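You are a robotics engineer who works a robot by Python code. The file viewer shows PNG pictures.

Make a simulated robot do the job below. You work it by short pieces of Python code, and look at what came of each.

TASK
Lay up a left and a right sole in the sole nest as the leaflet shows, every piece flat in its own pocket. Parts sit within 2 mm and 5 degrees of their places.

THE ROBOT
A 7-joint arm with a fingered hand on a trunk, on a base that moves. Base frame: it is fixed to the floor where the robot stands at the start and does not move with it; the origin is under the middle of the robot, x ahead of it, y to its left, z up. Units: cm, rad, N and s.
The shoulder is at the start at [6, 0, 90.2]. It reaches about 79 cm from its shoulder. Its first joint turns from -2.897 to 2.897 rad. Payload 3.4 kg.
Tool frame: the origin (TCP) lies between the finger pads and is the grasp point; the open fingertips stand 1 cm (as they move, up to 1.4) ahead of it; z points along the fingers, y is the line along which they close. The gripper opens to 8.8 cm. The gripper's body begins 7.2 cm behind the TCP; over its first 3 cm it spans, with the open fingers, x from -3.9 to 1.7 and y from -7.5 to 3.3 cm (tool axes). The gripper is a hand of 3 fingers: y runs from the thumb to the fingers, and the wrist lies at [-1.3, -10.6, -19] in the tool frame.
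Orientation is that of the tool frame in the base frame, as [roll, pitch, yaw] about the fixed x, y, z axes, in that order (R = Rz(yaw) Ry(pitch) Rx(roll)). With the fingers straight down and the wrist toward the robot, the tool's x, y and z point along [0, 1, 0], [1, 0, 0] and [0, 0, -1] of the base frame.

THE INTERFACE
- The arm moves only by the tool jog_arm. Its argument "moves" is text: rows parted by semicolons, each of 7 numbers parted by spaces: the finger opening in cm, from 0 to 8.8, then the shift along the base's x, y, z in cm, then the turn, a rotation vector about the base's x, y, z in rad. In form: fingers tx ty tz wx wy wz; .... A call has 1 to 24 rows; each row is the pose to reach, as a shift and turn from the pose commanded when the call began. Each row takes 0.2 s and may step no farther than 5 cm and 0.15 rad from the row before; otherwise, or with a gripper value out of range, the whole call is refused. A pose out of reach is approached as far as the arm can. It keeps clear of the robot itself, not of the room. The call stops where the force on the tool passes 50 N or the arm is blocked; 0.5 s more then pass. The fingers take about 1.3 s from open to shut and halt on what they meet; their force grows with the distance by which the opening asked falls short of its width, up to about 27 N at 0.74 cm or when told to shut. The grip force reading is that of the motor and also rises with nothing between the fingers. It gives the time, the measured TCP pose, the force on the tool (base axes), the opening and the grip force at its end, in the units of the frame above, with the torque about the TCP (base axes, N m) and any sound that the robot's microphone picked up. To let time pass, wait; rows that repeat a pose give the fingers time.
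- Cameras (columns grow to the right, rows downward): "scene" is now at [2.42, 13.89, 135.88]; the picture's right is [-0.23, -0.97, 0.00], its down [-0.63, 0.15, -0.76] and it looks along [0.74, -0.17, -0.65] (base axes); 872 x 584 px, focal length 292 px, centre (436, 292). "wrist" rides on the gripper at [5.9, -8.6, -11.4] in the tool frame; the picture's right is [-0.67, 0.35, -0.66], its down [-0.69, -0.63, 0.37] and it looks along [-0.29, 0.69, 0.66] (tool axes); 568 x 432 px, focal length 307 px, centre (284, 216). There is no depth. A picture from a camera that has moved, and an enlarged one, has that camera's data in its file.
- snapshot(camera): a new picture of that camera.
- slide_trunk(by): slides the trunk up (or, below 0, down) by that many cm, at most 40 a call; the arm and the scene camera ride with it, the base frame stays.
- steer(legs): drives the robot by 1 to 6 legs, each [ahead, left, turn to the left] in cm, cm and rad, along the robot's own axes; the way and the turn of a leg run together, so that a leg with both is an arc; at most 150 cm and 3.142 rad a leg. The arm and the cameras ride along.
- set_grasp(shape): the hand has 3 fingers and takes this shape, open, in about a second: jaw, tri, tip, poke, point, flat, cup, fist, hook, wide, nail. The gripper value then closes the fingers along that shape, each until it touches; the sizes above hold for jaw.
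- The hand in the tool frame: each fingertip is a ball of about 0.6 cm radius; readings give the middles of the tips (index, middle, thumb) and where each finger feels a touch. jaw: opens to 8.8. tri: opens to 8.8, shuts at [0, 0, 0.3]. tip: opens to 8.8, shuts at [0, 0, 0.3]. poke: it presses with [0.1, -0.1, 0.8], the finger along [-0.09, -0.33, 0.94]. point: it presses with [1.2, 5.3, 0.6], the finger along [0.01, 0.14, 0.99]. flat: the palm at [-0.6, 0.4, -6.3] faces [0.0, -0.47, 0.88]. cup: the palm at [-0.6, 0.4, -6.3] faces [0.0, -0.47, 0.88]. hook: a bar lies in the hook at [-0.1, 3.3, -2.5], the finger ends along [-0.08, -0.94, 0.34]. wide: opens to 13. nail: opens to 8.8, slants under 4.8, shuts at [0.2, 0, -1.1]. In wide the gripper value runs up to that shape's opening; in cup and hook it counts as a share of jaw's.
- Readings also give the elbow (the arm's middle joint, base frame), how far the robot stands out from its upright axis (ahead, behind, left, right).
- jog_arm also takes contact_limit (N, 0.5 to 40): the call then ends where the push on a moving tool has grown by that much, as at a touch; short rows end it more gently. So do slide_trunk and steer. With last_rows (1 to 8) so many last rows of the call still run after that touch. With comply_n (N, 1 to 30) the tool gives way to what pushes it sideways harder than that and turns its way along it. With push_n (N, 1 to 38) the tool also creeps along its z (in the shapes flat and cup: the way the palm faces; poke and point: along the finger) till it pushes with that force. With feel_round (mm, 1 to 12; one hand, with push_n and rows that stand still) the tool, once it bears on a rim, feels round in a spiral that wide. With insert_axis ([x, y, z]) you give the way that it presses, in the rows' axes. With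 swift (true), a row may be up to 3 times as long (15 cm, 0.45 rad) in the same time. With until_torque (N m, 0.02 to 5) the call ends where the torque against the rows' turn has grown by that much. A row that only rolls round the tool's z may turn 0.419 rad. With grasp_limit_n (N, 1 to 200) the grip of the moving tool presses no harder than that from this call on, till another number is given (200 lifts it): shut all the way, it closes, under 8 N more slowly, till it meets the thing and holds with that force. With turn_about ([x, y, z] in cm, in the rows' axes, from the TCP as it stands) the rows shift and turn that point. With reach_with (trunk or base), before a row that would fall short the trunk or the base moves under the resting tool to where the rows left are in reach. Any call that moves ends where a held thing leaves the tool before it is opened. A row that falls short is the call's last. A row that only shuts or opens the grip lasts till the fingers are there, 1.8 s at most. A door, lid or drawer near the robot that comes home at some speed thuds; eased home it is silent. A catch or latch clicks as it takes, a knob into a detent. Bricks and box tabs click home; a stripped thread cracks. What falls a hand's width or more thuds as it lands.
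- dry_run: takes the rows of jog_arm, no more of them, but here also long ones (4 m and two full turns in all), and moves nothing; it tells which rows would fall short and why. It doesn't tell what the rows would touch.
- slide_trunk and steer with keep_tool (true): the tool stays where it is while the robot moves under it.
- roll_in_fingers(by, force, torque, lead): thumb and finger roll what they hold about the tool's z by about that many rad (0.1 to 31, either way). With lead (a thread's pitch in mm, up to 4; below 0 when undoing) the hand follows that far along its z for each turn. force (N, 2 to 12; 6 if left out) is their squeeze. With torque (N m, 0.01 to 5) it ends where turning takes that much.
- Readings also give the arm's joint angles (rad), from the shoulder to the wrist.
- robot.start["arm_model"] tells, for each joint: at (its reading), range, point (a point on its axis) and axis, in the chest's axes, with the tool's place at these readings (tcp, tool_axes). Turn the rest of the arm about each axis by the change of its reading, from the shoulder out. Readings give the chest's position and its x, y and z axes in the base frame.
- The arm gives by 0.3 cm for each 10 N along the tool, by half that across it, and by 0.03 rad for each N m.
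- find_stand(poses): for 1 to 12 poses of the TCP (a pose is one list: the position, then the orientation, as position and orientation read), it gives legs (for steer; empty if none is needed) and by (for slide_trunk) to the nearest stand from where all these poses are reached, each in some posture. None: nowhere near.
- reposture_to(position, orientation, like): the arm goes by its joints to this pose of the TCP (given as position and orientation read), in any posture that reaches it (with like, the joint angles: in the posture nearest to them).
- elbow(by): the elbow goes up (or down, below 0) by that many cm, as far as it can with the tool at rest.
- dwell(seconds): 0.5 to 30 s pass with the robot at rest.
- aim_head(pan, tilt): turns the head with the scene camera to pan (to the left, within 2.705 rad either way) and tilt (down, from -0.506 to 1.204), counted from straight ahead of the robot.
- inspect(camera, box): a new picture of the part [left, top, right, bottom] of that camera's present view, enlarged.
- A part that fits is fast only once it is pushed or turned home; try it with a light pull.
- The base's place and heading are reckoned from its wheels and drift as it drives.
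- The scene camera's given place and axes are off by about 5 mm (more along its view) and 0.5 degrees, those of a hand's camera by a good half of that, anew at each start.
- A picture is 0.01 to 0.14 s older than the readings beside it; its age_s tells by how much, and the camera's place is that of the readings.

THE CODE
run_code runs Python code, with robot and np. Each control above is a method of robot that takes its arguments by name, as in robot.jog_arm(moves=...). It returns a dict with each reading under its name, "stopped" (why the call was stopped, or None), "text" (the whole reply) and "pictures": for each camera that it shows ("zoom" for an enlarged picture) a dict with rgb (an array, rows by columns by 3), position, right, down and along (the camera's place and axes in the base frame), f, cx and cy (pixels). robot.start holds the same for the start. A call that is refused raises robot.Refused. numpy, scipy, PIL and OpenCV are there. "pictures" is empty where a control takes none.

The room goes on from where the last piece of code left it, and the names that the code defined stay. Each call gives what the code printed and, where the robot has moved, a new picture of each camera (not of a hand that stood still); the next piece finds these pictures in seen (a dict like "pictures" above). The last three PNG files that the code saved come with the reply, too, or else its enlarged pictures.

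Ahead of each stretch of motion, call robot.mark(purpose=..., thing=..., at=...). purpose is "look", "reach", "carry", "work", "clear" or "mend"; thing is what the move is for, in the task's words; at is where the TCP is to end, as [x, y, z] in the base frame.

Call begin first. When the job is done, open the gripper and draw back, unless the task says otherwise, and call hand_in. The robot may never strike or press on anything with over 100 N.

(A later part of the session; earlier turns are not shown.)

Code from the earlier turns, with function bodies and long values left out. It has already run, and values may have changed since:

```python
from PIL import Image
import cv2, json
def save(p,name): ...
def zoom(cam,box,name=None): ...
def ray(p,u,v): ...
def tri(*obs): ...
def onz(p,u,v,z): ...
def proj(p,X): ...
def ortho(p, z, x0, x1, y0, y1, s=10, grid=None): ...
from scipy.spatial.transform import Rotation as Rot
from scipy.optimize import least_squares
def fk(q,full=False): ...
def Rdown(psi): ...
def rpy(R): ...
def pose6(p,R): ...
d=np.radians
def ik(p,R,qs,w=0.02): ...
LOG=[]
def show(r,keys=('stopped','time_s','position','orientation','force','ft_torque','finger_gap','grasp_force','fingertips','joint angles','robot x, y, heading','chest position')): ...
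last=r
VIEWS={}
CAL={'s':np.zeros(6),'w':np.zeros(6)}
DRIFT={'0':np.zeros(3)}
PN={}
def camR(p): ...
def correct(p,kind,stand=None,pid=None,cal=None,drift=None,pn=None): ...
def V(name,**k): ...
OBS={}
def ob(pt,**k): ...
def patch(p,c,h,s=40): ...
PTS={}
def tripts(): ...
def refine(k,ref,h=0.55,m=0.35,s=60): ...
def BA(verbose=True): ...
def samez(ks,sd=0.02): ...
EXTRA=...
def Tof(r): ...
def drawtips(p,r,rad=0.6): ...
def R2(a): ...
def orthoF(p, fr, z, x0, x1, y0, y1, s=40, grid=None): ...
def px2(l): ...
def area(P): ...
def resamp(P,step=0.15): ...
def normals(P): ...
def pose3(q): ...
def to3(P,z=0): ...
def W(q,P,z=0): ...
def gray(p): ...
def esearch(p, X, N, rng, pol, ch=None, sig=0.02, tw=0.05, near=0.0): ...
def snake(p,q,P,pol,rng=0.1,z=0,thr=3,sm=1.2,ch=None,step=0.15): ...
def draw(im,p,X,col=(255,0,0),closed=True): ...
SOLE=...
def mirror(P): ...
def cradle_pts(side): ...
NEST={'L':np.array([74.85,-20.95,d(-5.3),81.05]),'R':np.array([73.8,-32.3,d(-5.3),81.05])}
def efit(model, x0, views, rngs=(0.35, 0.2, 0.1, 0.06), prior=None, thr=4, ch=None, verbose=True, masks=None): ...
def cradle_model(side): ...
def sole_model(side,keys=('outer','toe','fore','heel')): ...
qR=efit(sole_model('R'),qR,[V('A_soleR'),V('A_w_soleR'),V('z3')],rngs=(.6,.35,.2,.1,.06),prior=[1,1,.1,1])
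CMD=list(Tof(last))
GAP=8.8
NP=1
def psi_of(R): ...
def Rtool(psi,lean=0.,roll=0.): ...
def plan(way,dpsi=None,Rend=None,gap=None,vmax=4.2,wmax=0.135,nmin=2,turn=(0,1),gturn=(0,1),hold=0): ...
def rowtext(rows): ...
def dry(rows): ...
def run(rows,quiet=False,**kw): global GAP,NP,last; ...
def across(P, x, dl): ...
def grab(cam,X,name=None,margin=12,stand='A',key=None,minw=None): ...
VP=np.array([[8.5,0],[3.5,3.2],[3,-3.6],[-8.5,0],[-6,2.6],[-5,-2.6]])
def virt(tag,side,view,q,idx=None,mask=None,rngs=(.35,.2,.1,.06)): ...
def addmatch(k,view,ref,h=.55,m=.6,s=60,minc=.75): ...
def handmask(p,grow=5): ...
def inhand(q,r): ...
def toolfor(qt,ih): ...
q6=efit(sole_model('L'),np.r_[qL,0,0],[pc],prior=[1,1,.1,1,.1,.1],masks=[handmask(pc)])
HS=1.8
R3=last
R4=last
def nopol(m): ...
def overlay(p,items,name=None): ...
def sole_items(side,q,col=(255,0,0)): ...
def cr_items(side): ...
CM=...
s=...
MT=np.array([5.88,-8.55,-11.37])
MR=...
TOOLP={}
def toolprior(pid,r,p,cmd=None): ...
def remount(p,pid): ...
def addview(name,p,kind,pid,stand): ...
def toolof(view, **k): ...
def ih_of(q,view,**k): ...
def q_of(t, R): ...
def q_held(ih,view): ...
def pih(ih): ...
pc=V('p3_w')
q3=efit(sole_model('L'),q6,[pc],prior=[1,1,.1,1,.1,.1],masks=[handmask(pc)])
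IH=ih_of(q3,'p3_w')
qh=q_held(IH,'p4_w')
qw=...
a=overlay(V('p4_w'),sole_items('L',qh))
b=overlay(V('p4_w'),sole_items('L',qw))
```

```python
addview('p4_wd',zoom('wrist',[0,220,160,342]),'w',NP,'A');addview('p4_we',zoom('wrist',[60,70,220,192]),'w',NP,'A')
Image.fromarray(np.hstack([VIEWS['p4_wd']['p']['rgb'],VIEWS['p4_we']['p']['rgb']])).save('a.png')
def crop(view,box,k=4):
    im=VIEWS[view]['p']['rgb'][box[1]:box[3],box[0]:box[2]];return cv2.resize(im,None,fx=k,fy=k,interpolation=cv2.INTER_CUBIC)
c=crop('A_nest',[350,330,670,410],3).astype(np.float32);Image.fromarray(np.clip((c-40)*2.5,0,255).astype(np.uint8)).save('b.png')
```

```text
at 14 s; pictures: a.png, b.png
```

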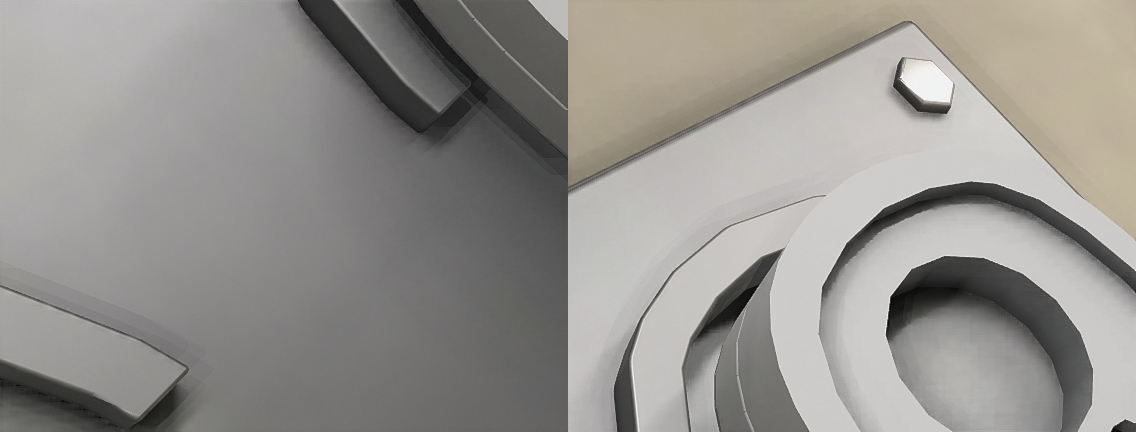

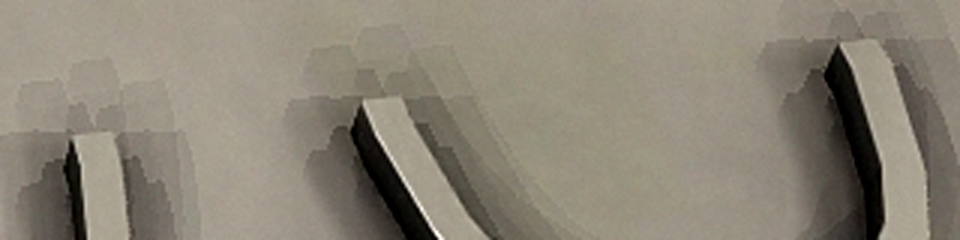

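```python
ob('cLhi',A_nest=(374.3,374.7),p4_wd=(470,85));ob('cLho',A_nest=(388.7,373.7),p4_wd=(438,114))
ob('cRho',A_nest=(471,363.3),p4_wd=(189,369));ob('cRhi',A_nest=(484.3,362.3),p4_wd=(138,420))
ob('boltNL',p4_we=(359,81))
ob('cLt1',A_nest=(145,180),A_w_nest=(30,182));ob('cLt2',A_nest=(157,179),A_w_nest=(45,194));ob('cLt3',A_nest=(321,163),A_w_nest=(221,344));ob('cLt4',A_nest=(335,161),A_w_nest=(234,356));ob('cRt1',A_nest=(373,156),A_w_nest=(273,389));ob('cRt2',A_nest=(387,155),A_w_nest=(286,401))
ob('boltNR',A_nest=(737,459));PTS['boltNR']=onz(V('A_nest'),737,459,PTS['boltNL'][2])
for k in ['boltFL','boltNL','boltNR','nestR']: addmatch(k,'p4_s','A_nest',h=.55 if k[0]=='b' else 1.7,s=40)
EXTRA.append(samez(['cLhi','cLho','cRho','cRhi','cLt1','cLt2','cLt3','cLt4','cRt1','cRt2'],.03))
EXTRA.append(samez(['boltNL','boltNR'],.02));EXTRA.append(samez(['nestL','nestR'],.02))
def virtq(tag,view,q,pts,idx=None):
    p=V(view)
    for i,uv in enumerate(proj(p,W(q,pts))):
        if (idx is None or i in idx) and 0<uv[0]<p['rgb'].shape[1] and 0<uv[1]<p['rgb'].shape[0]: ob('%s%d'%(tag,i),**{view:tuple(uv)})
qs=efit(sole_model('L'),qw+[.3,-.4,0,0,0,0],[V('p4_s')],rngs=(.4,.2,.1,.06),prior=[1,1,.1,.3,.005,.005],masks=[handmask(V('p4_s'))])
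virtq('h4_','p4_wf',qw,VP,[0,3,4,5]);virtq('h4_','p4_s',qs,VP,[0,3,4,5])
q3s=efit(sole_model('L'),q3+[.3,0,0,0,0,0],[V('p3_s')],prior=[1,1,.1,.3,.005,.005])
virtq('h3_','p3_w',q3,VP,[0,3]);virtq('h3_','p3_s',q3s,VP,[0,3]);EXTRA.append(samez(['h3_0','h3_3','soleL'],.03))
for k in ['heelR','foreL']: pass
import inspect as _i
def BA(verbose=True,only=None):
    names=[k for k in OBS if len(OBS[k])>=2]
    pids=sorted({VIEWS[n]['pid'] for k in names for n in OBS[k]});dr=sorted(DRIFT)
    for k in names:
        if k not in PTS: PTS[k]=tri(*[(V(n),*uv) for n,uv in OBS[k].items()])[0]
    x0=np.concatenate([CAL['s'],CAL['w']]+[DRIFT[k] for k in dr]+[PN.get(k,np.zeros(6)) for k in pids]+[PTS[k] for k in names])
    def un(x):
        cal={'s':x[:6],'w':x[6:12]};i=12;drf={}
        for k in dr: drf[k]=x[i:i+3];i+=3
        pn={}
        for k in pids: pn[k]=x[i:i+6];i+=6
        return cal,drf,pn,dict(zip(names,x[i:].reshape(-1,3)))
    byv={}
    for k in names:
        for n,uv in OBS[k].items(): byv.setdefault(n,[]).append((k,uv))
    def f(x,det=False):
        cal,drf,pn,P=un(x);res=[];D={}
        for n,l in byv.items():
            p=V(n,cal=cal,drift=drf,pn=pn);e=proj(p,np.array([P[k] for k,_ in l]))-np.array([uv for _,uv in l]);res.append(e.ravel()/0.7)
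            if det: D[n]={k:ee.round(1).tolist() for (k,_),ee in zip(l,e)}
        if det: return D
        res+= [cal['s']/[.35,.35,.5,.006,.006,.006],cal['w']/[.25,.25,.35,.005,.005,.005]]
        res+=[drf[k]/[.7,.7,.01] for k in dr]+[pn[k]/([.05,.05,.05,.001,.001,.001] if k[0]=='s' else [.07,.07,.07,.0017,.0017,.0017]) for k in pids]
        for g in EXTRA: res.append(np.atleast_1d(g(cal,drf,pn,P)))
        return np.concatenate(res)
    s=least_squares(f,x0,loss='soft_l1',f_scale=2,x_scale='jac',max_nfev=25)
    cal,drf,pn,P=un(s.x);CAL.update(cal);DRIFT.update(drf);PN.update(pn);PTS.update(P)
    sd=np.sqrt(np.diag(np.linalg.pinv(s.jac.T@s.jac)));c2,d2,p2,P2=un(sd)
    print('cost',round(s.cost,1),'n',len(s.fun)-len(s.x))
    for k in 'sw': print(k,cal[k][:3],cal[k][3:]*1000,'sd',c2[k][:3],c2[k][3:]*1000)
    print({k:v*[1,1,1000] for k,v in drf.items()})
    if verbose:
        for k in pids: print(k,pn[k][:3],pn[k][3:]*1000,end=' | ')
        print()
    for k in (only or []): print(k,P[k],P2[k])
    print('big',{n:{k:e for k,e in dd.items() if max(map(abs,e))>1.5} for n,dd in f(s.x,True).items() if any(max(map(abs,e))>1.5 for e in dd.values())})
import time;t0=time.time();BA(only=['soleL','toeR','shankL','plug1','boltNL','cLhi','nestL','h4_0','h4_3']);print(time.time()-t0)
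```

```text
boltFL p4_s 0.97 [ 0.05 -0.    0.  ]
boltNL p4_s 0.97 [ 0.04 -0.02  0.  ]
boltNR p4_s 0.98 [ 0.04 -0.01  0.  ]
nestR p4_s 0.99 [ 0.03 -0.01  0.  ]
  fit [ 75.146 -21.655  -0.068  84.178  -0.001   0.032] n [454] of 650 medres [0.004]
  fit [71.023  0.518 -1.608 81.563  0.001 -0.001] n [408] of 650 medres [0.002]
cost 24.2 n 178
s [ 0.13  0.58 -0.14] [6.89 2.37 0.18] sd [0.14 0.22 0.24] [1.58 2.17 1.86]
w [ 0.    0.03 -0.63] [0.47 3.62 2.33] sd [0.18 0.12 0.19] [2.1  1.52 1.91]
{'0': array([-0.44,  0.52,  3.71])}
s0 [0.01 0.02 0.02] [-0.08 -0.31  0.38] | s1 [ 0.01 -0.02 -0.02] [ 0.24 -0.25 -0.26] | s2 [-0. -0. -0.] [-0.03  0.03 -0.09] | s3 [-0.01 -0.01 -0.01] [-0.22  0.19 -0.05] | s4 [-0.02  0.01  0.01] [ 0.02  0.18 -0.03] | w0 [-0.03 -0.03  0.  ] [-0.83 -0.06 -0.06] | w1 [ 0.04  0.05 -0.04] [ 0.42 -0.57 -0.46] | w2 [-0.02  0.02  0.02] [0.36 0.43 0.27] | w3 [ 0.   -0.01  0.02] [-0.09 -0.22 -0.51] | w4 [ 0.01 -0.02  0.01] [-0.02  0.1   0.47] | 
soleL [71.59  2.44 81.83] [0.09 0.08 0.28]
toeR [87.12 12.24 81.66] [0.1  0.1  0.28]
shankL [102.72  -1.71  81.94] [0.11 0.09 0.28]
plug1 [93.71  3.51 81.68] [0.13 0.09 0.29]
boltNL [ 63.48 -14.27  80.85] [0.08 0.08 0.27]
cLhi [ 67.69 -23.68  81.51] [0.08 0.07 0.28]
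nestL [ 74.05 -20.73  80.64] [0.08 0.08 0.28]
h4_0 [ 83.11 -22.07  84.11] [0.09 0.07 0.28]
h4_3 [ 66.13 -20.97  84.6 ] [0.08 0.08 0.27]
big {}
20.309828996658325
at 14 s; pictures: none, as the robot has not moved
```

```python
for sd in 'LR':
    x=efit(cradle_model(sd),np.r_[NEST[sd]+[-.45,.15,0,.12],.08,.6],[V('A_nest'),V('A_w_nest')],prior=[1,1,.1,1,.2,.2]);NEST[sd]=x[:4]
vs=('p4_w','p4_wf','p4_wc','p4_s')
c=np.mean([PTS['h4_0'],PTS['h4_3']],0)
qw=efit(nopol(sole_model('L')),[c[0],c[1],qw[2]+.003,c[2],qw[4],qw[5]],[V(v) for v in vs],rngs=(.15,.1,.06),prior=[1,1,.1,1,.1,.1],masks=[handmask(V(v)) for v in vs])
IH=ih_of(qw,'p4_w');pih(IH)
print('nest',NEST['L'],'sole',qw)
t4,Rr4=toolof('p4_w');print('tool',t4,'cmd',CMD[0],Rot.from_matrix(Rr4@CMD[1].T).as_rotvec()*1000)
def cmd_for(qt,ih,view):
    # commanded pose that puts the held thing at qt, as a change from the pose at this view
    tn,Rn=toolfor(qt,ih);t,R=toolof(view);return CMD[0]+(tn-t),Rn@R.T@CMD[1]
zpl=PTS['nestL'][2];print('plate',zpl,'sole bottom now',qw[3]-HS)
print(cmd_for(np.r_[NEST['L'][:3],zpl+HS],IH,'p4_w')[0])
a=overlay(V('p4_wc'),sole_items('L',qw)+cr_items('L'));b=overlay(V('p4_wd'),cr_items('L')+cr_items('R'));Image.fromarray(np.hstack([a,b])).save('a.png')
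overlay(V('p4_s'),sole_items('L',qw)+cr_items('L')+cr_items('R'),'b.png');
```

```text
fit [ 74.163 -20.906  -0.058  81.576   0.075   0.592] n [314, 174] of 314 medres [0.011, 0.013]
  fit [ 73.162 -32.278  -0.13   81.436   0.088   0.6  ] n [314, 93] of 314 medres [0.01, 0.028]
  fit [ 74.614 -21.519  -0.065  84.364   0.001   0.028] n [366, 462, 218, 466] of 650 medres [0.003, 0.004, 0.002, 0.008]
  in hand [-0.91  0.34 -0.52] [179.79  -1.93 177.99]
nest [ 74.16 -20.91  -0.06  81.58] sole [ 74.61 -21.52  -0.06  84.36   0.     0.03]
tool [ 73.68 -21.77  83.84] cmd [ 73.64 -21.67  83.92] [-0.32 -1.17 -2.91]
plate 80.6425882845656 sole bottom now 82.56392183428608
[ 73.2  -21.06  81.98]
at 14 s; pictures: a.png, b.png
```

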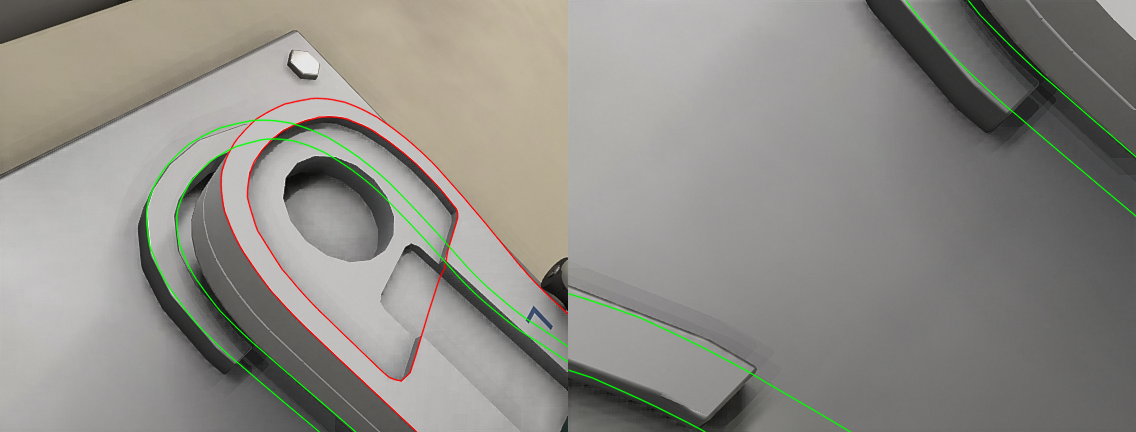

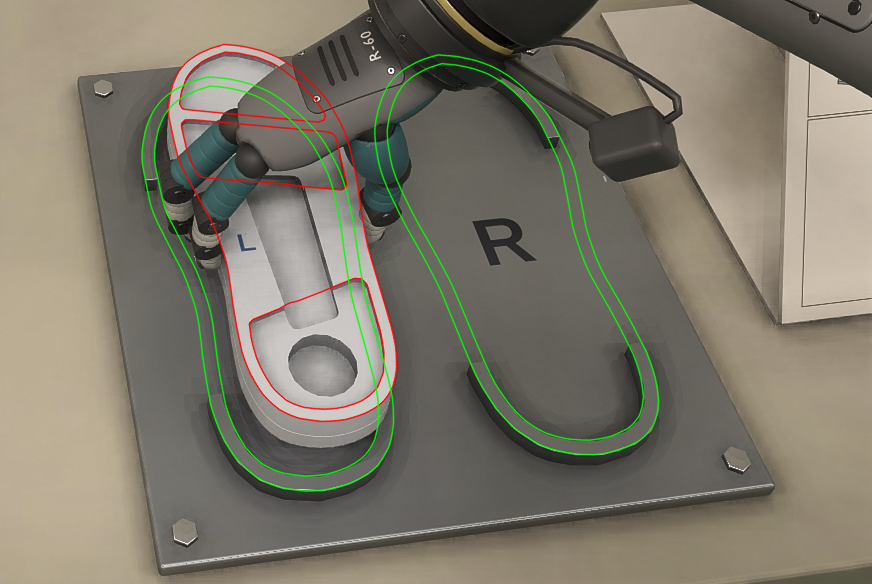

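```python
zc=PTS['cLhi'][2]
def solemask(p,side,q,h=HS,grow=7):
    m=np.zeros(p['rgb'].shape[:2],np.uint8);P=SOLE['outer'] if side=='L' else mirror(SOLE['outer'])
    for z in np.linspace(0,-h,8): cv2.fillPoly(m,[np.round(proj(p,W(q,P,z))).astype(np.int32)],1)
    return cv2.dilate(m,np.ones((grow,grow),np.uint8))==0
x=efit(cradle_model('L'),np.r_[NEST['L'][:3]+[.04,-.02,0],zc,.08,.6],[V('A_nest')],prior=[1,1,.1,.0001,.2,.2]);xL=x
x=efit(cradle_model('R'),np.r_[NEST['R'][:3],zc,.08,.6],[V('A_nest')],prior=[1,1,.1,.0001,.2,.2]);NEST['R']=x[:4]
vs=['p4_wc','p4_wd','p4_we']
x=efit(nopol(cradle_model('L')),xL,[V(v) for v in vs],rngs=(.12,.08,.05),prior=[1,1,.0001,.0001,.0001,.0001],masks=[solemask(V(v),'L',qw) for v in vs])
x=efit(cradle_model('L'),xL,[V('A_w_nest')],rngs=(.15,.08,.05),prior=[1,1,.0001,.0001,.0001,.0001])
NEST['L']=xL[:4]
a=overlay(V('p4_wc'),sole_items('L',qw)+cr_items('L'));b=overlay(V('p4_wd'),cr_items('L')+cr_items('R'));Image.fromarray(np.hstack([a,b])).save('a.png')
```

```text
fit [ 74.194 -20.932  -0.059  81.514   0.078   0.597] n [314] of 314 medres [0.01]
  fit [ 73.116 -32.243  -0.131  81.514   0.076   0.601] n [314] of 314 medres [0.009]
  fit [ 74.226 -20.946  -0.059  81.514   0.078   0.597] n [81, 16, 44] of 314 medres [0.015, 0.017, 0.016]
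  fit [ 74.197 -20.888  -0.059  81.514   0.078   0.597] n [174] of 314 medres [0.009]
at 14 s; pictures: a.png
```

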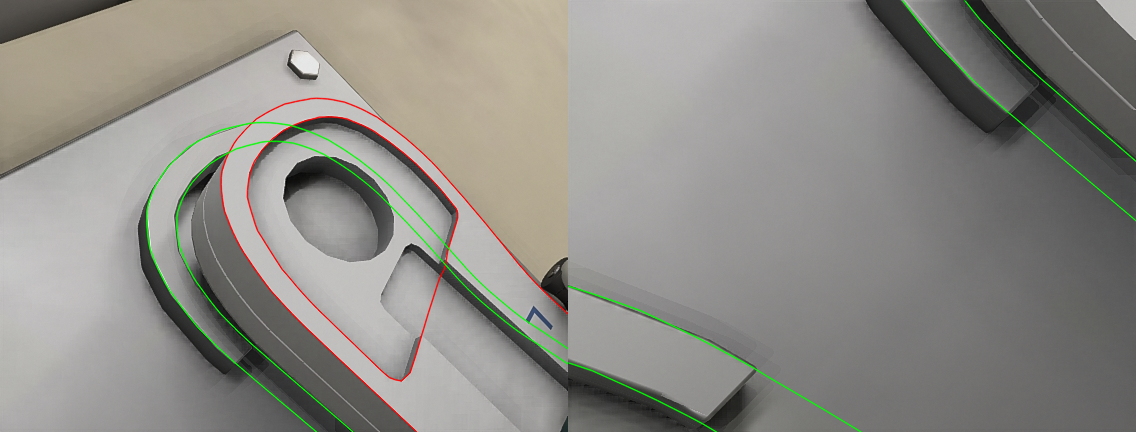

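```python
NEST['L'][:2]=[74.205,-20.925]
tn,Rn=cmd_for(np.r_[NEST['L'][:3],zc+HS+0.25],IH,'p4_w');print(tn-CMD[0])
r=run(plan([tn],Rend=Rn,nmin=3))
def scene_loc(view,ks=('boltFL','boltNL','boltNR','boltFR','nestR'),ref='A_nest'):
    # small turn of the scene camera from fixed marks
    pid=VIEWS[view]['pid'];PN[pid]=np.zeros(6);uv=[];X=[]
    import io,contextlib
    for k in ks:
        with contextlib.redirect_stdout(io.StringIO()): addmatch(k,view,ref,h=.55 if k[0]=='b' else 1.7,s=40,m=.4,minc=.9)
        if view in OBS[k]: uv.append(OBS[k].pop(view));X.append(onz(V(ref),*OBS[k][ref],PTS[k][2]))
    def f(e): return np.r_[((proj(V(view,pn={pid:e}),np.array(X))-uv)/.3).ravel(),e/[.05,.05,.05,.001,.001,.001]]
    s=least_squares(f,np.zeros(6),x_scale='jac',loss='soft_l1');PN[pid]=s.x;print('  scene_loc',len(X),s.x[:3],s.x[3:]*1000,'res',np.abs(s.fun[:-6]).max().round(1)*.3)
def check_sole(side,tag,ih,wbox):
    addview(tag+'_s',zoom('scene',[425,320,595,442]),'s',NP,'A');scene_loc(tag+'_s')
    addview(tag+'_wf',robot.snapshot(camera='wrist')['pictures']['wrist'],'w',NP,'A');addview(tag+'_wc',zoom('wrist',wbox),'w',NP,'A')
    vs=[tag+'_wf',tag+'_wc'];q=efit(nopol(sole_model(side)),q_held(ih,vs[0]),[V(v) for v in vs],rngs=(.15,.1,.06),prior=[1,1,.1,1,.1,.1],masks=[handmask(V(v)) for v in vs]);ih=ih_of(q,vs[0]);pih(ih)
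    x=efit(nopol(cradle_model(side)),np.r_[NEST[side],.078,.597],[V(v) for v in vs],rngs=(.2,.12,.08,.05),prior=[1,1,.0001,.0001,.0001,.0001],masks=[solemask(V(v),side,q)&handmask(V(v)) for v in vs])
    qs=efit(sole_model(side),q,[V(tag+'_s')],rngs=(.2,.1,.06),prior=[1,1,.1,.0001,.0001,.0001],masks=[handmask(V(tag+'_s'))])
    print('sole minus nest: wrist',q[:2]-x[:2],np.degrees(q[2]-x[2]).round(2),' scene',qs[:2]-NEST[side][:2],np.degrees(qs[2]-NEST[side][2]).round(2),'bottom over rim',(q[3]-HS-zc).round(2))
    overlay(V(tag+'_wc'),sole_items(side,q)+cr_items(side),'a.png');overlay(V(tag+'_s'),sole_items(side,qs),'b.png')
    return q,x,qs,ih
q,x,qs,IH=check_sole('L','p5',IH,[0,60,300,288])
```

```text
[-0.39  0.59 -0.83]
stopped=None; time_s=14.9; position=[73.44, -21.16, 83.11]; orientation=[3.136, 0.034, 3.052]; force=[-0.8, 0.0, -0.1]; ft_torque=[-0.01, -0.01, 0.0]; finger_gap=5.85; grasp_force=20.3; fingertips=[[0.47, 3.54, 0.34], [-0.87, 3.83, 0.36], [0.03, -3.52, 0.35]]; joint angles=[-1.248, -0.49, -1.496, 2.138, 0.18, 1.112, -1.792]; robot x, y, heading=[38.43, -18.48, 0.005]; chest position=[38.39, -18.52, 90.17]
   meas-cmd [ 0.2  -0.08  0.01] [ 0.4  -1.74  1.64]
  scene_loc 4 [-0.02  0.01  0.01] [-0.07  0.17 -0.17] res 0.21
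  fit [ 74.309 -20.891  -0.056  83.655   0.001  -0.   ] n [470, 223] of 650 medres [0.004, 0.002]
  in hand [-0.91  0.34 -0.52] [179.81  -1.91 178.02]
  fit [ 74.322 -20.923  -0.055  81.514   0.078   0.597] n [91, 71] of 314 medres [0.012, 0.015]
  fit [ 74.247 -20.934  -0.054  83.655   0.001  -0.   ] n [462] of 650 medres [0.008]
sole minus nest: wrist [-0.01  0.03] -0.08  scene [ 0.04 -0.01] 0.28 bottom over rim 0.34
at 15 s; pictures: scene, wrist, a.png, b.png
```

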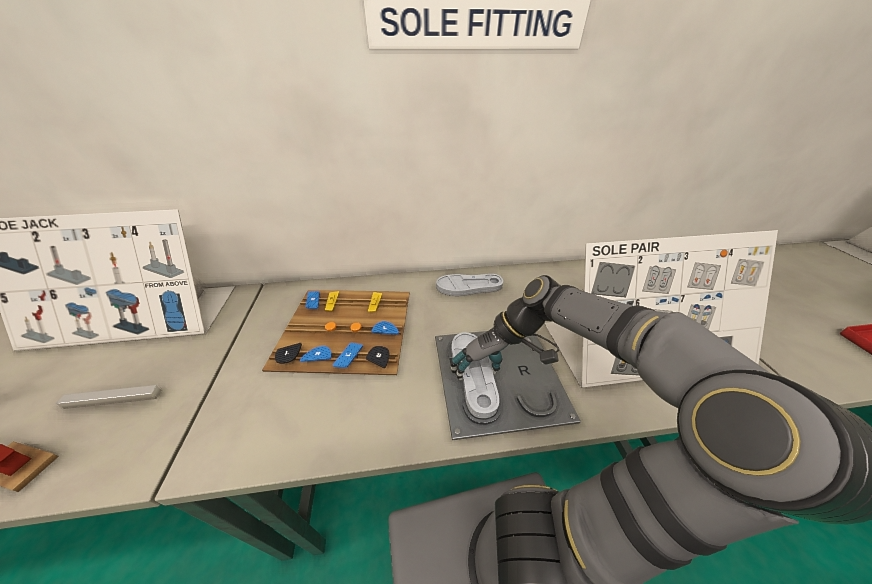

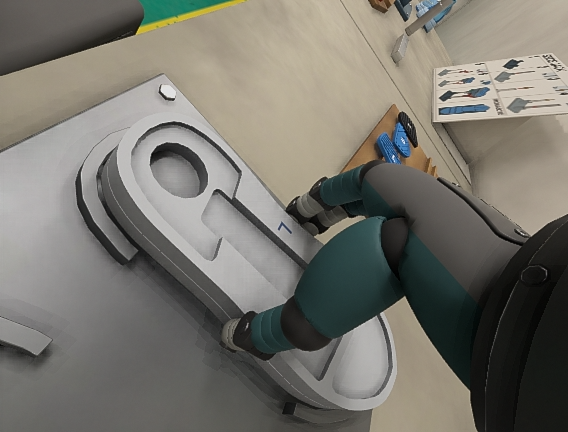

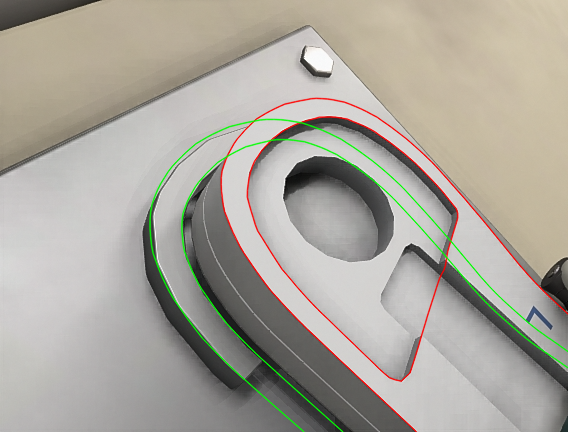

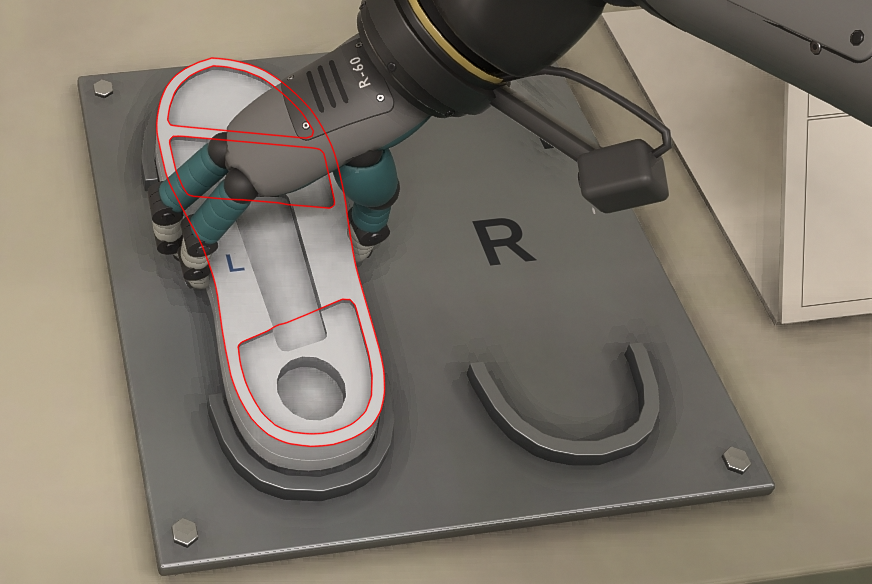

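```python
z5=CMD[0][2];C5=CMD[0].copy()
Rn=Rot.from_rotvec([0,0,d(-0.15)]).as_matrix()@CMD[1];pb=CMD[0]+[-.02,0,0]
rows=[(0.,pb+[0,0,-dz],Rn) for dz in (.2,.45,.7,.9,1.05,1.2,1.35,1.45)]
r=run(rows,contact_limit=4)
print(r['position'][2]-z5)
addview('p6_s',zoom('scene',[425,320,595,442],'b.png'),'s',NP,'A');zoom('wrist',[0,60,300,288],'a.png');
```

```text
STOPPED time_s: 17.0
position: [73.27, -21.05, 82.06]
orientation: [3.136, 0.033, 3.052]
force: [-1.1, -0.5, 1.0]
ft_torque: [0.03, 0.01, 0.01]
finger_gap: 5.84
grasp_force: 20.1
shape: jaw
fingertips: [[0.47, 3.54, 0.34], [-0.88, 3.92, 0.31], [0.03, -3.52, 0.35]]
touch: [[0.49, 3.31, 0.31], [-0.99, 3.56, 0.29], [-0.04, -3.22, 0.15]]
joint angles: [-1.281, -0.499, -1.536, 2.155, 0.171, 1.08, -1.805]
elbow: [44.33, -31.31, 112.92]
joints allow a turn about the tool's z of: [1.047, -2.443]
trunk travel left (down, up): [-37.5, 21.5]
robot x, y, heading: [38.42, -18.48, 0.005]
stands out: [39.5, 26.6, 25.8, 25.8]
chest position: [38.37, -18.52, 90.17]
chest axes: [[1.0, 0.0055, 0.0008], [-0.0055, 1.0, -0.0002], [-0.0008, 0.0002, 1.0]]
head pan, tilt: [-0.227, 0.71]
stopped in row 8: the force on the tool changed by as much as was asked; the commanded pose now lies on the row's line, as far along as the tool got
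-1.038771989967799
at 17 s; pictures: scene, wrist, b.png, a.png
```

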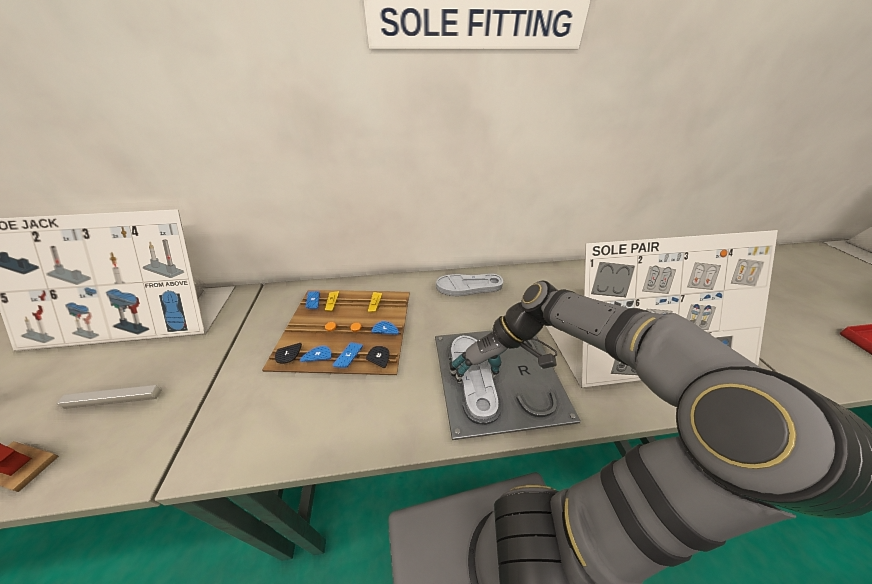

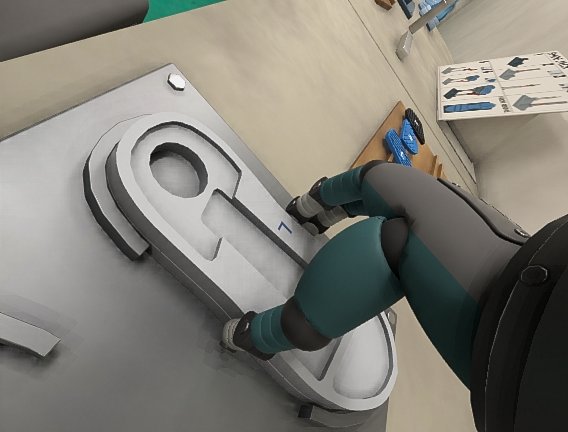

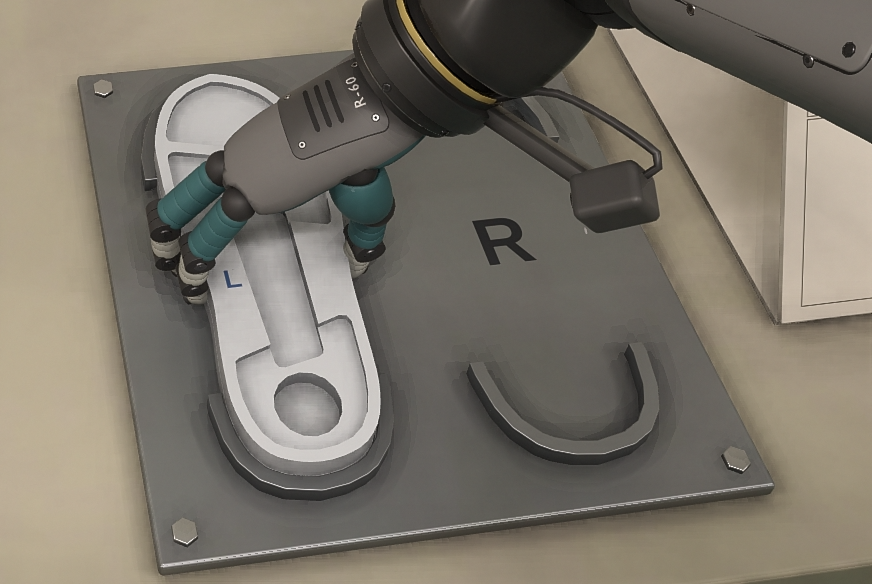

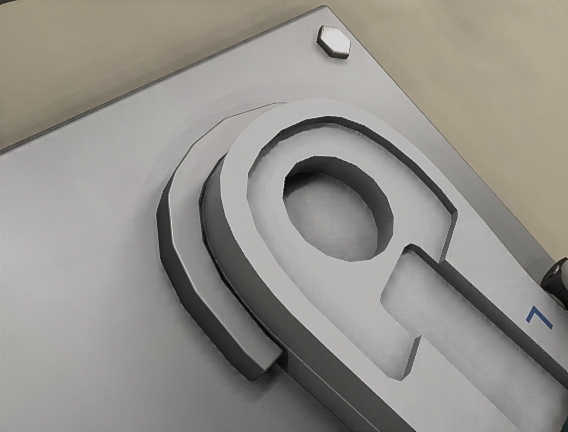

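```python
CMD[0]=np.r_[pb[:2],82.03];CMD[1]=Rn
def toolprior(pid,r,p,cmd=None):
    t,R=Tof(r);Rc=camR(p)@MR.T;Rm=Rot.from_matrix([R,Rc]).mean().as_matrix();tc=np.array(p['position'])-Rm@MT
    tm=(.55*t+.45*tc) if cmd is None else (.22*t+.18*tc+.6*np.array(cmd))
    TOOLP[pid]=(tm,Rm)
def run(rows,quiet=False,**kw):
    global last,GAP,NP
    while rows:
        part,rows=rows[:24],rows[24:]
        p0=CMD[0].copy();r=robot.jog_arm(moves=rowtext(part),**kw);last=r;LOG.append(r);NP+=1;GAP=float(part[-1][0])
        if r['stopped']:
            print('STOPPED',r['stopped']);show(r);print('touch',r.get('touch'))
            t,R=Tof(r);pts=[p0]+[x[1] for x in part];best=None
            for i in range(len(part)):
                a,b=pts[i],pts[i+1];L=(b-a)@(b-a);u=np.clip((t-a)@(b-a)/L,0,1) if L>1e-9 else 1;c=a+u*(b-a)
                if best is None or np.linalg.norm(c-t)<best[0]: best=(np.linalg.norm(c-t),c,part[i][2],part[i][0])
            CMD[0],CMD[1],GAP=best[1],best[2].copy(),float(best[3]);return r
        CMD[0],CMD[1]=part[-1][1].copy(),part[-1][2].copy()
    if not quiet:
        show(r);t,R=Tof(r);print('   meas-cmd',t-CMD[0],Rot.from_matrix(R@CMD[1].T).as_rotvec()*1000,'elbow',r['elbow'],'touch',r.get('touch'))
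    return r
qR=efit(sole_model('R'),qR+[-.45,.15,0,.25],[V('A_soleR'),V('A_w_soleR'),V('p2_soleR')],rngs=(.5,.3,.2,.1,.06),prior=[1,1,.1,1])
ch=across(mirror(SOLE['outer']),-0.4,d(3));gSR=ch.mean(0);print(ch,np.linalg.norm(ch[0]-ch[1]))
gR=W(qR,gSR[None])[0];psiR=qR[2]+d(-90+3);print(gR,np.degrees(psiR))
robot.mark(purpose='clear',thing='left sole',at=[float(CMD[0][0]),float(CMD[0][1]),86.])
r=run([(8.4,CMD[0].copy(),CMD[1].copy())],quiet=True)
robot.mark(purpose='reach',thing='right sole',at=[float(gR[0]),float(gR[1]),81.4])
p0=CMD[0]
rows=plan([p0+[0.2,0,3.5],[88,-25,88],[gR[0],gR[1],85.5]],Rend=Rtool(psiR),turn=(.15,.92));print(len(rows))
rr=dry(rows)
if 'every row' in rr['text']: r=run(rows)
```

```text
fit [104.758 -29.855   1.418  81.824] n [445, 511, 595] of 650 medres [0.006, 0.004, 0.005]
[[-0.59  3.6 ]
 [-0.24 -3.04]] 6.647600197552878
[104.42 -30.22  81.82] -5.7640321894797255
19
DRY every row is in reach
fingertips at the last pose, as now bent (base frame): [[108.9, -30.2, 85.0], [109.2, -31.6, 85.1], [99.6, -29.8, 85.3]]
stopped=None; time_s=23.2; position=[104.41, -30.23, 85.37]; orientation=[-3.138, 0.001, 1.474]; force=[0.6, -0.1, -0.2]; ft_torque=[-0.01, 0.01, 0.01]; finger_gap=8.07; grasp_force=0.0; fingertips=[[0.43, 4.57, 0.25], [-0.9, 4.81, 0.29], [0.02, -4.93, 0.13]]; joint angles=[-2.482, -0.843, -2.349, 1.063, -0.667, 0.799, 0.169]; robot x, y, heading=[38.43, -18.48, 0.005]; chest position=[38.43, -18.62, 90.14]
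   meas-cmd [-0.01 -0.01 -0.13] [-0.64  3.67  3.8 ] elbow [62.66, -29.78, 105.84] touch None
at 23 s; pictures: scene, wrist
```

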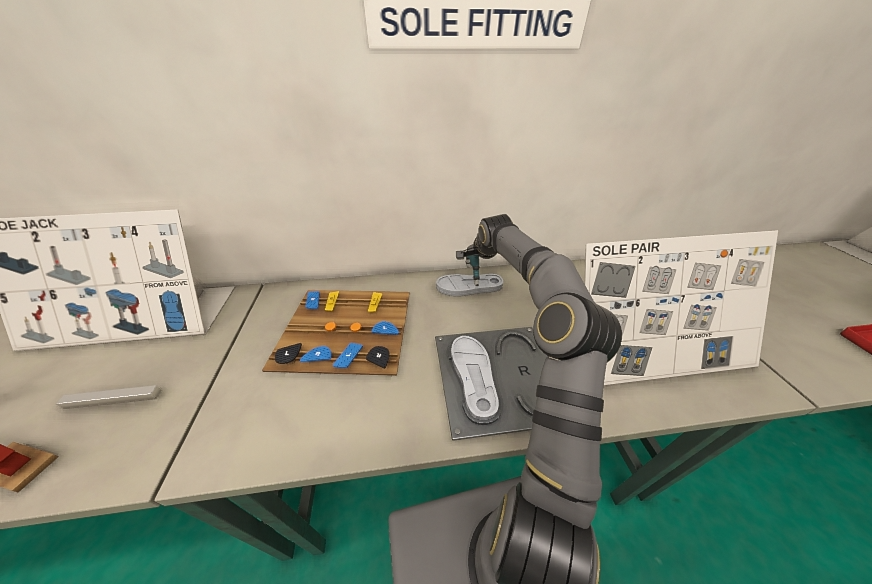

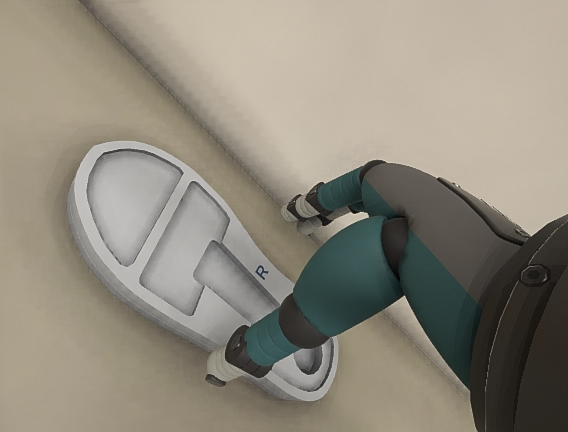

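```python
addview('p8_w',seen['wrist'],'w',NP,'A');addview('p8_s',zoom('scene',[425,320,595,442],'b.png'),'s',NP,'A');scene_loc('p8_s')
QS={}
QS['L']=efit(sole_model('L'),np.r_[NEST['L'][:3],zpl+HS],[V('p8_s')],prior=[1,1,.1,.0001]);print(QS['L']-NEST['L'])
pc=V('p8_w');q=efit(sole_model('R'),np.r_[qR,0,0],[pc],prior=[1,1,.1,1,.01,.01],masks=[handmask(pc)]);print(q[:4]-qR)
virtq('sR','p8_w',q,VP*[1,-1],[0,1,2,3])
gR=W(q,gSR[None])[0];psiR=q[2]+d(-90+3)
tgt=gR+np.array([0,0,-0.42]);print(tgt)
if np.abs(q[:4]-qR).max()<0.4:
    rows=plan([tgt],Rend=Rtool(psiR),vmax=1.8,nmin=4)
    rows+=[(0.,rows[-1][1],rows[-1][2])]*2
    r=run(rows,grasp_limit_n=22)
    addview('p9_w',robot.snapshot(camera='wrist')['pictures']['wrist'],'w',NP,'A')
    pc=V('p9_w');q=efit(sole_model('R'),q,[pc],prior=[1,1,.1,1,.1,.1],masks=[handmask(pc)]);IH=ih_of(q,'p9_w');pih(IH);overlay(pc,sole_items('R',q),'a.png')
```

```text
scene_loc 4 [-0.01  0.01 -0.  ] [-0.06  0.1  -0.47] res 0.24
  fit [ 74.254 -20.944  -0.053  82.443] n [650] of 650 medres [0.02]
[ 0.05 -0.02  0.01  0.93]
  fit [104.756 -29.802   1.419  81.877  -0.002  -0.003] n [545] of 650 medres [0.003]
[-0.    0.05  0.    0.05]
[104.42 -30.17  81.46]
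stopped=None; time_s=25.9; position=[104.62, -30.16, 81.31]; orientation=[-3.14, 0.001, 1.475]; force=[-0.2, -0.4, -0.4]; ft_torque=[-0.02, -0.02, 0.02]; finger_gap=6.78; grasp_force=21.9; fingertips=[[0.49, 4.26, 0.43], [-0.94, 3.29, 0.44], [0.01, -4.0, 0.35]]; joint angles=[-2.4, -0.951, -2.196, 1.134, -0.916, 0.756, 0.297]; robot x, y, heading=[38.43, -18.48, 0.005]; chest position=[38.43, -18.62, 90.13]
   meas-cmd [ 0.2   0.01 -0.15] [-0.84  1.68  3.77] elbow [63.05, -31.49, 103.75] touch [[0.66, 3.25, -0.6], [-0.9, 3.01, 0.45], [0.05, -3.63, 0.0]]
  fit [104.383 -29.774   1.416  81.919  -0.001  -0.002] n [562] of 650 medres [0.003]
  in hand [ 0.41 -0.17 -0.51] [179.8   -0.06   3.3 ]
at 26 s; pictures: scene, wrist, b.png, a.png
```

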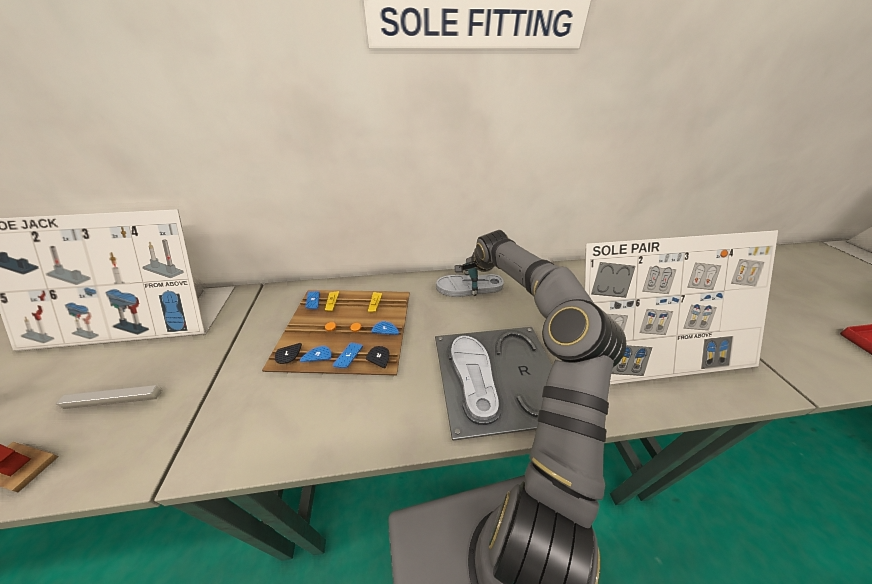

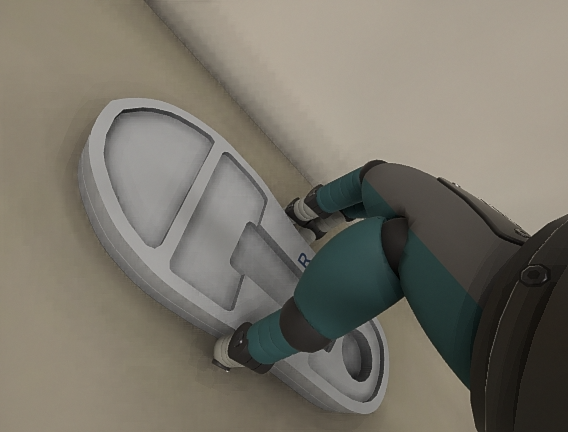

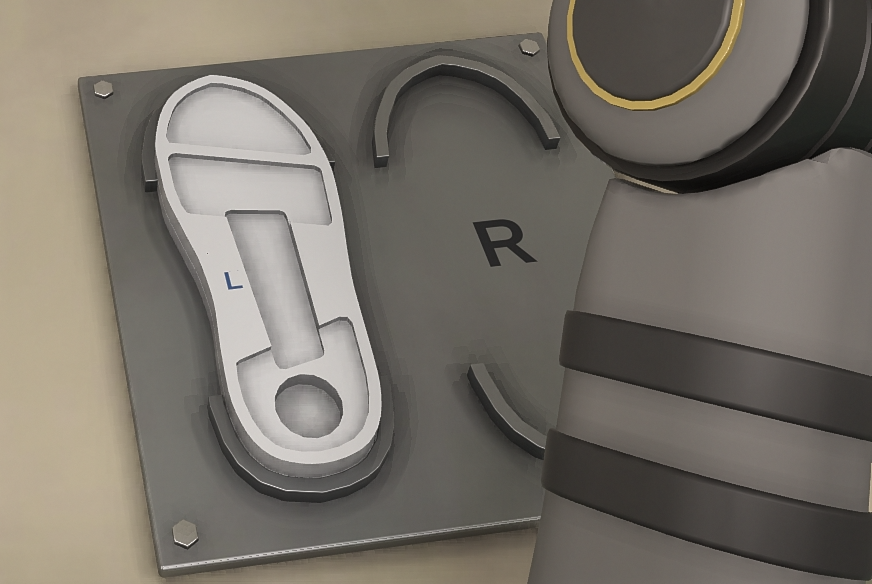

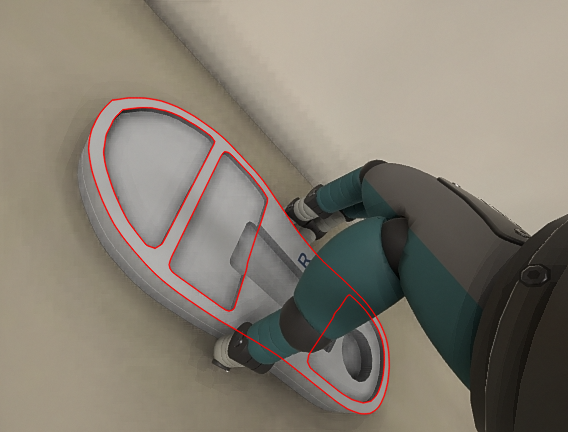

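```python
q6L=efit(sole_model('L'),np.r_[QS['L'],0,0],[V('p8_s')],prior=[1,1,.1,1,.1,.1])
qt=np.r_[NEST['R'][:3],zc+HS+1.0];tp,Rt=toolfor(qt,IH);print(tp,np.degrees(psi_of(Rt)))
p0=CMD[0]
rows=plan([p0+[-0.4,0,3.0],[90,-30.5,87],tp+[0.5,0,2],tp],Rend=Rt,turn=(.12,.85),vmax=3.5,wmax=.12);print(len(rows));rr=dry(rows)
robot.mark(purpose='carry',thing='right sole',at=[float(tp[0]),float(tp[1]),82.])
if 'every row' in rr['text']:
    r=run(rows)
```

```text
fit [ 74.049 -20.837  -0.054  82.765  -0.001   0.004] n [650] of 650 medres [0.004]
[ 72.7  -32.38  83.8 ] -94.2077121614813
23
DRY every row is in reach
fingertips at the last pose, as now bent (base frame): [[73.0, -36.6, 83.2], [71.6, -35.7, 83.3], [73.0, -28.4, 83.4]]
stopped=None; time_s=30.9; position=[72.65, -32.32, 83.76]; orientation=[-3.139, 0.002, -0.071]; force=[0.4, 0.3, -0.9]; ft_torque=[-0.04, -0.02, -0.02]; finger_gap=6.53; grasp_force=22.5; fingertips=[[0.49, 3.73, 0.5], [-0.91, 3.52, 0.33], [-0.1, -3.73, 0.3]]; joint angles=[-1.936, 0.262, -2.142, 2.265, -0.504, 0.991, 1.712]; robot x, y, heading=[38.42, -18.48, 0.005]; chest position=[38.38, -18.58, 90.1]
   meas-cmd [-0.05  0.06 -0.04] [-0.65  3.3   2.44] elbow [45.33, -13.01, 115.83] touch [[0.57, 3.4, -0.11], [-0.91, 3.2, 0.38], [-0.02, -3.36, 0.22]]
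at 31 s; pictures: scene, wrist
```

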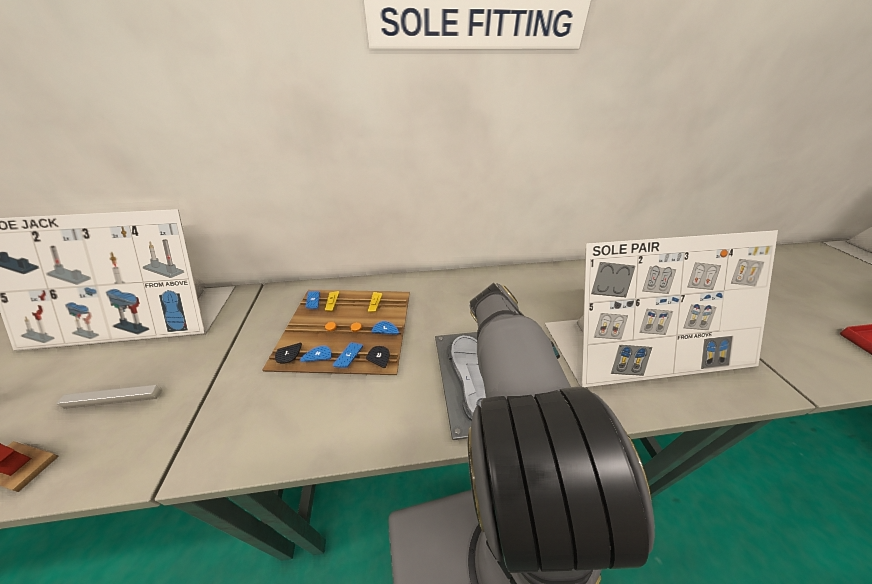

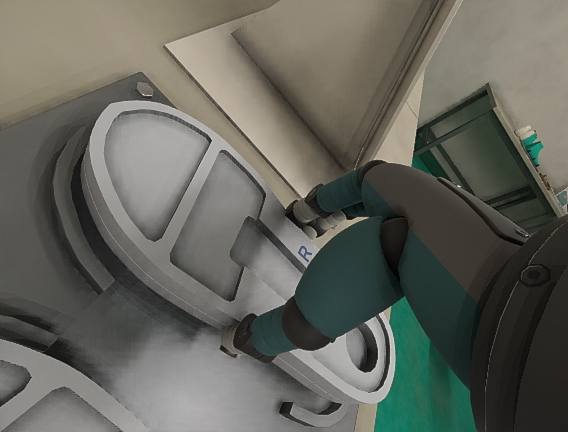

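```python
print('scale',[round(np.linalg.norm(PTS[t+'0']-PTS[t+'3'])/17,4) for t in ('sL','sR','h4_')])
HS=1.92
def wloc(views,X,N,pol=0,masks=None,rngs=(.25,.15,.08,.05),sp=.07,sr=.0017,thr=4,scale=.35):
    """refine the tool pose of these wrist views on fixed edges X,N"""
    pid=VIEWS[views[0]]['pid'];PN[pid]=np.zeros(6);C=V(views[0])['position'];piv=toolof(views[0])[0]
    def m(e):
        R=Rot.from_rotvec(e[3:]).as_matrix();return (X-piv-e[:3])@R+piv,N@R,pol
    e=efit(m,np.zeros(6),[V(v) for v in views],rngs=rngs,prior=np.array([sp]*3+[sr]*3)*scale,masks=masks,thr=thr,verbose=True)
    R=Rot.from_rotvec(e[3:]).as_matrix();PN[pid]=np.r_[R@(C-piv)+piv+e[:3]-C,e[3:]]
    return e
def cradle_edges(side):
    X,N,_=cradle_model(side)(np.r_[NEST[side],.078,.597]);return X,N
def check_sole_w(side,tag,ih,boxes):
    vs=[tag+'_wf'];addview(vs[0],robot.snapshot(camera='wrist')['pictures']['wrist'],'w',NP,'A')
    for i,b in enumerate(boxes): vs.append(tag+'_w%d'%i);addview(vs[-1],zoom('wrist',b),'w',NP,'A')
    q=efit(nopol(sole_model(side)),q_held(ih,vs[0]),[V(v) for v in vs],rngs=(.5,.3,.15,.1,.06) if tag=='p10' else (.15,.1,.06),prior=[1,1,.1,1,.1,.1],masks=[handmask(V(v)) for v in vs]);ih=ih_of(q,vs[0]);pih(ih)
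    X,N=cradle_edges(side)
    wloc(vs,X,N,masks=[solemask(V(v),side,q,h=HS)&handmask(V(v)) for v in vs],thr=2.5)
    q=q_held(ih,vs[0]);print('sole minus nest',q[:2]-NEST[side][:2],np.degrees(q[2]-NEST[side][2]).round(2),'tilt',np.degrees(q[4:]),'bottom over rim',(q[3]-HS-zc).round(2))
    ims=[overlay(V(v),sole_items(side,q)+cr_items(side)+sole_items('L',QS['L'],(0,0,255))) for v in vs]
    Image.fromarray(np.hstack(ims[:2])).save('a.png');Image.fromarray(np.hstack(ims[2:])).save('b.png')
    return q,ih
QS['L']=efit(sole_model('L'),np.r_[NEST['L'][:3],zpl+HS],[V('p8_s')],prior=[1,1,.1,.00001])
q,IH=check_sole_w('R','p10',IH,[[20,60,260,243],[0,220,200,372],[250,310,410,432]])
```

```text
scale [np.float64(1.0006), np.float64(0.9995), np.float64(1.0013)]
  fit [ 74.173 -20.899  -0.053  82.563] n [650] of 650 medres [0.012]
  fit [ 73.243 -32.322  -0.153  84.273   0.017   0.041] n [386, 242, 30, 78] of 650 medres [0.021, 0.019, 0.038, 0.018]
  in hand [ 0.53 -0.07 -0.49] [-179.55   -2.35    4.66]
  fit [ 0.025 -0.103  0.056  0.     0.     0.   ] n [119, 67, 29, 44] of 314 medres [0.011, 0.011, 0.006, 0.019]
sole minus nest [ 0.15 -0.18] -1.28 tilt [0.95 2.33] bottom over rim 0.9
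at 31 s; pictures: a.png, b.png
```

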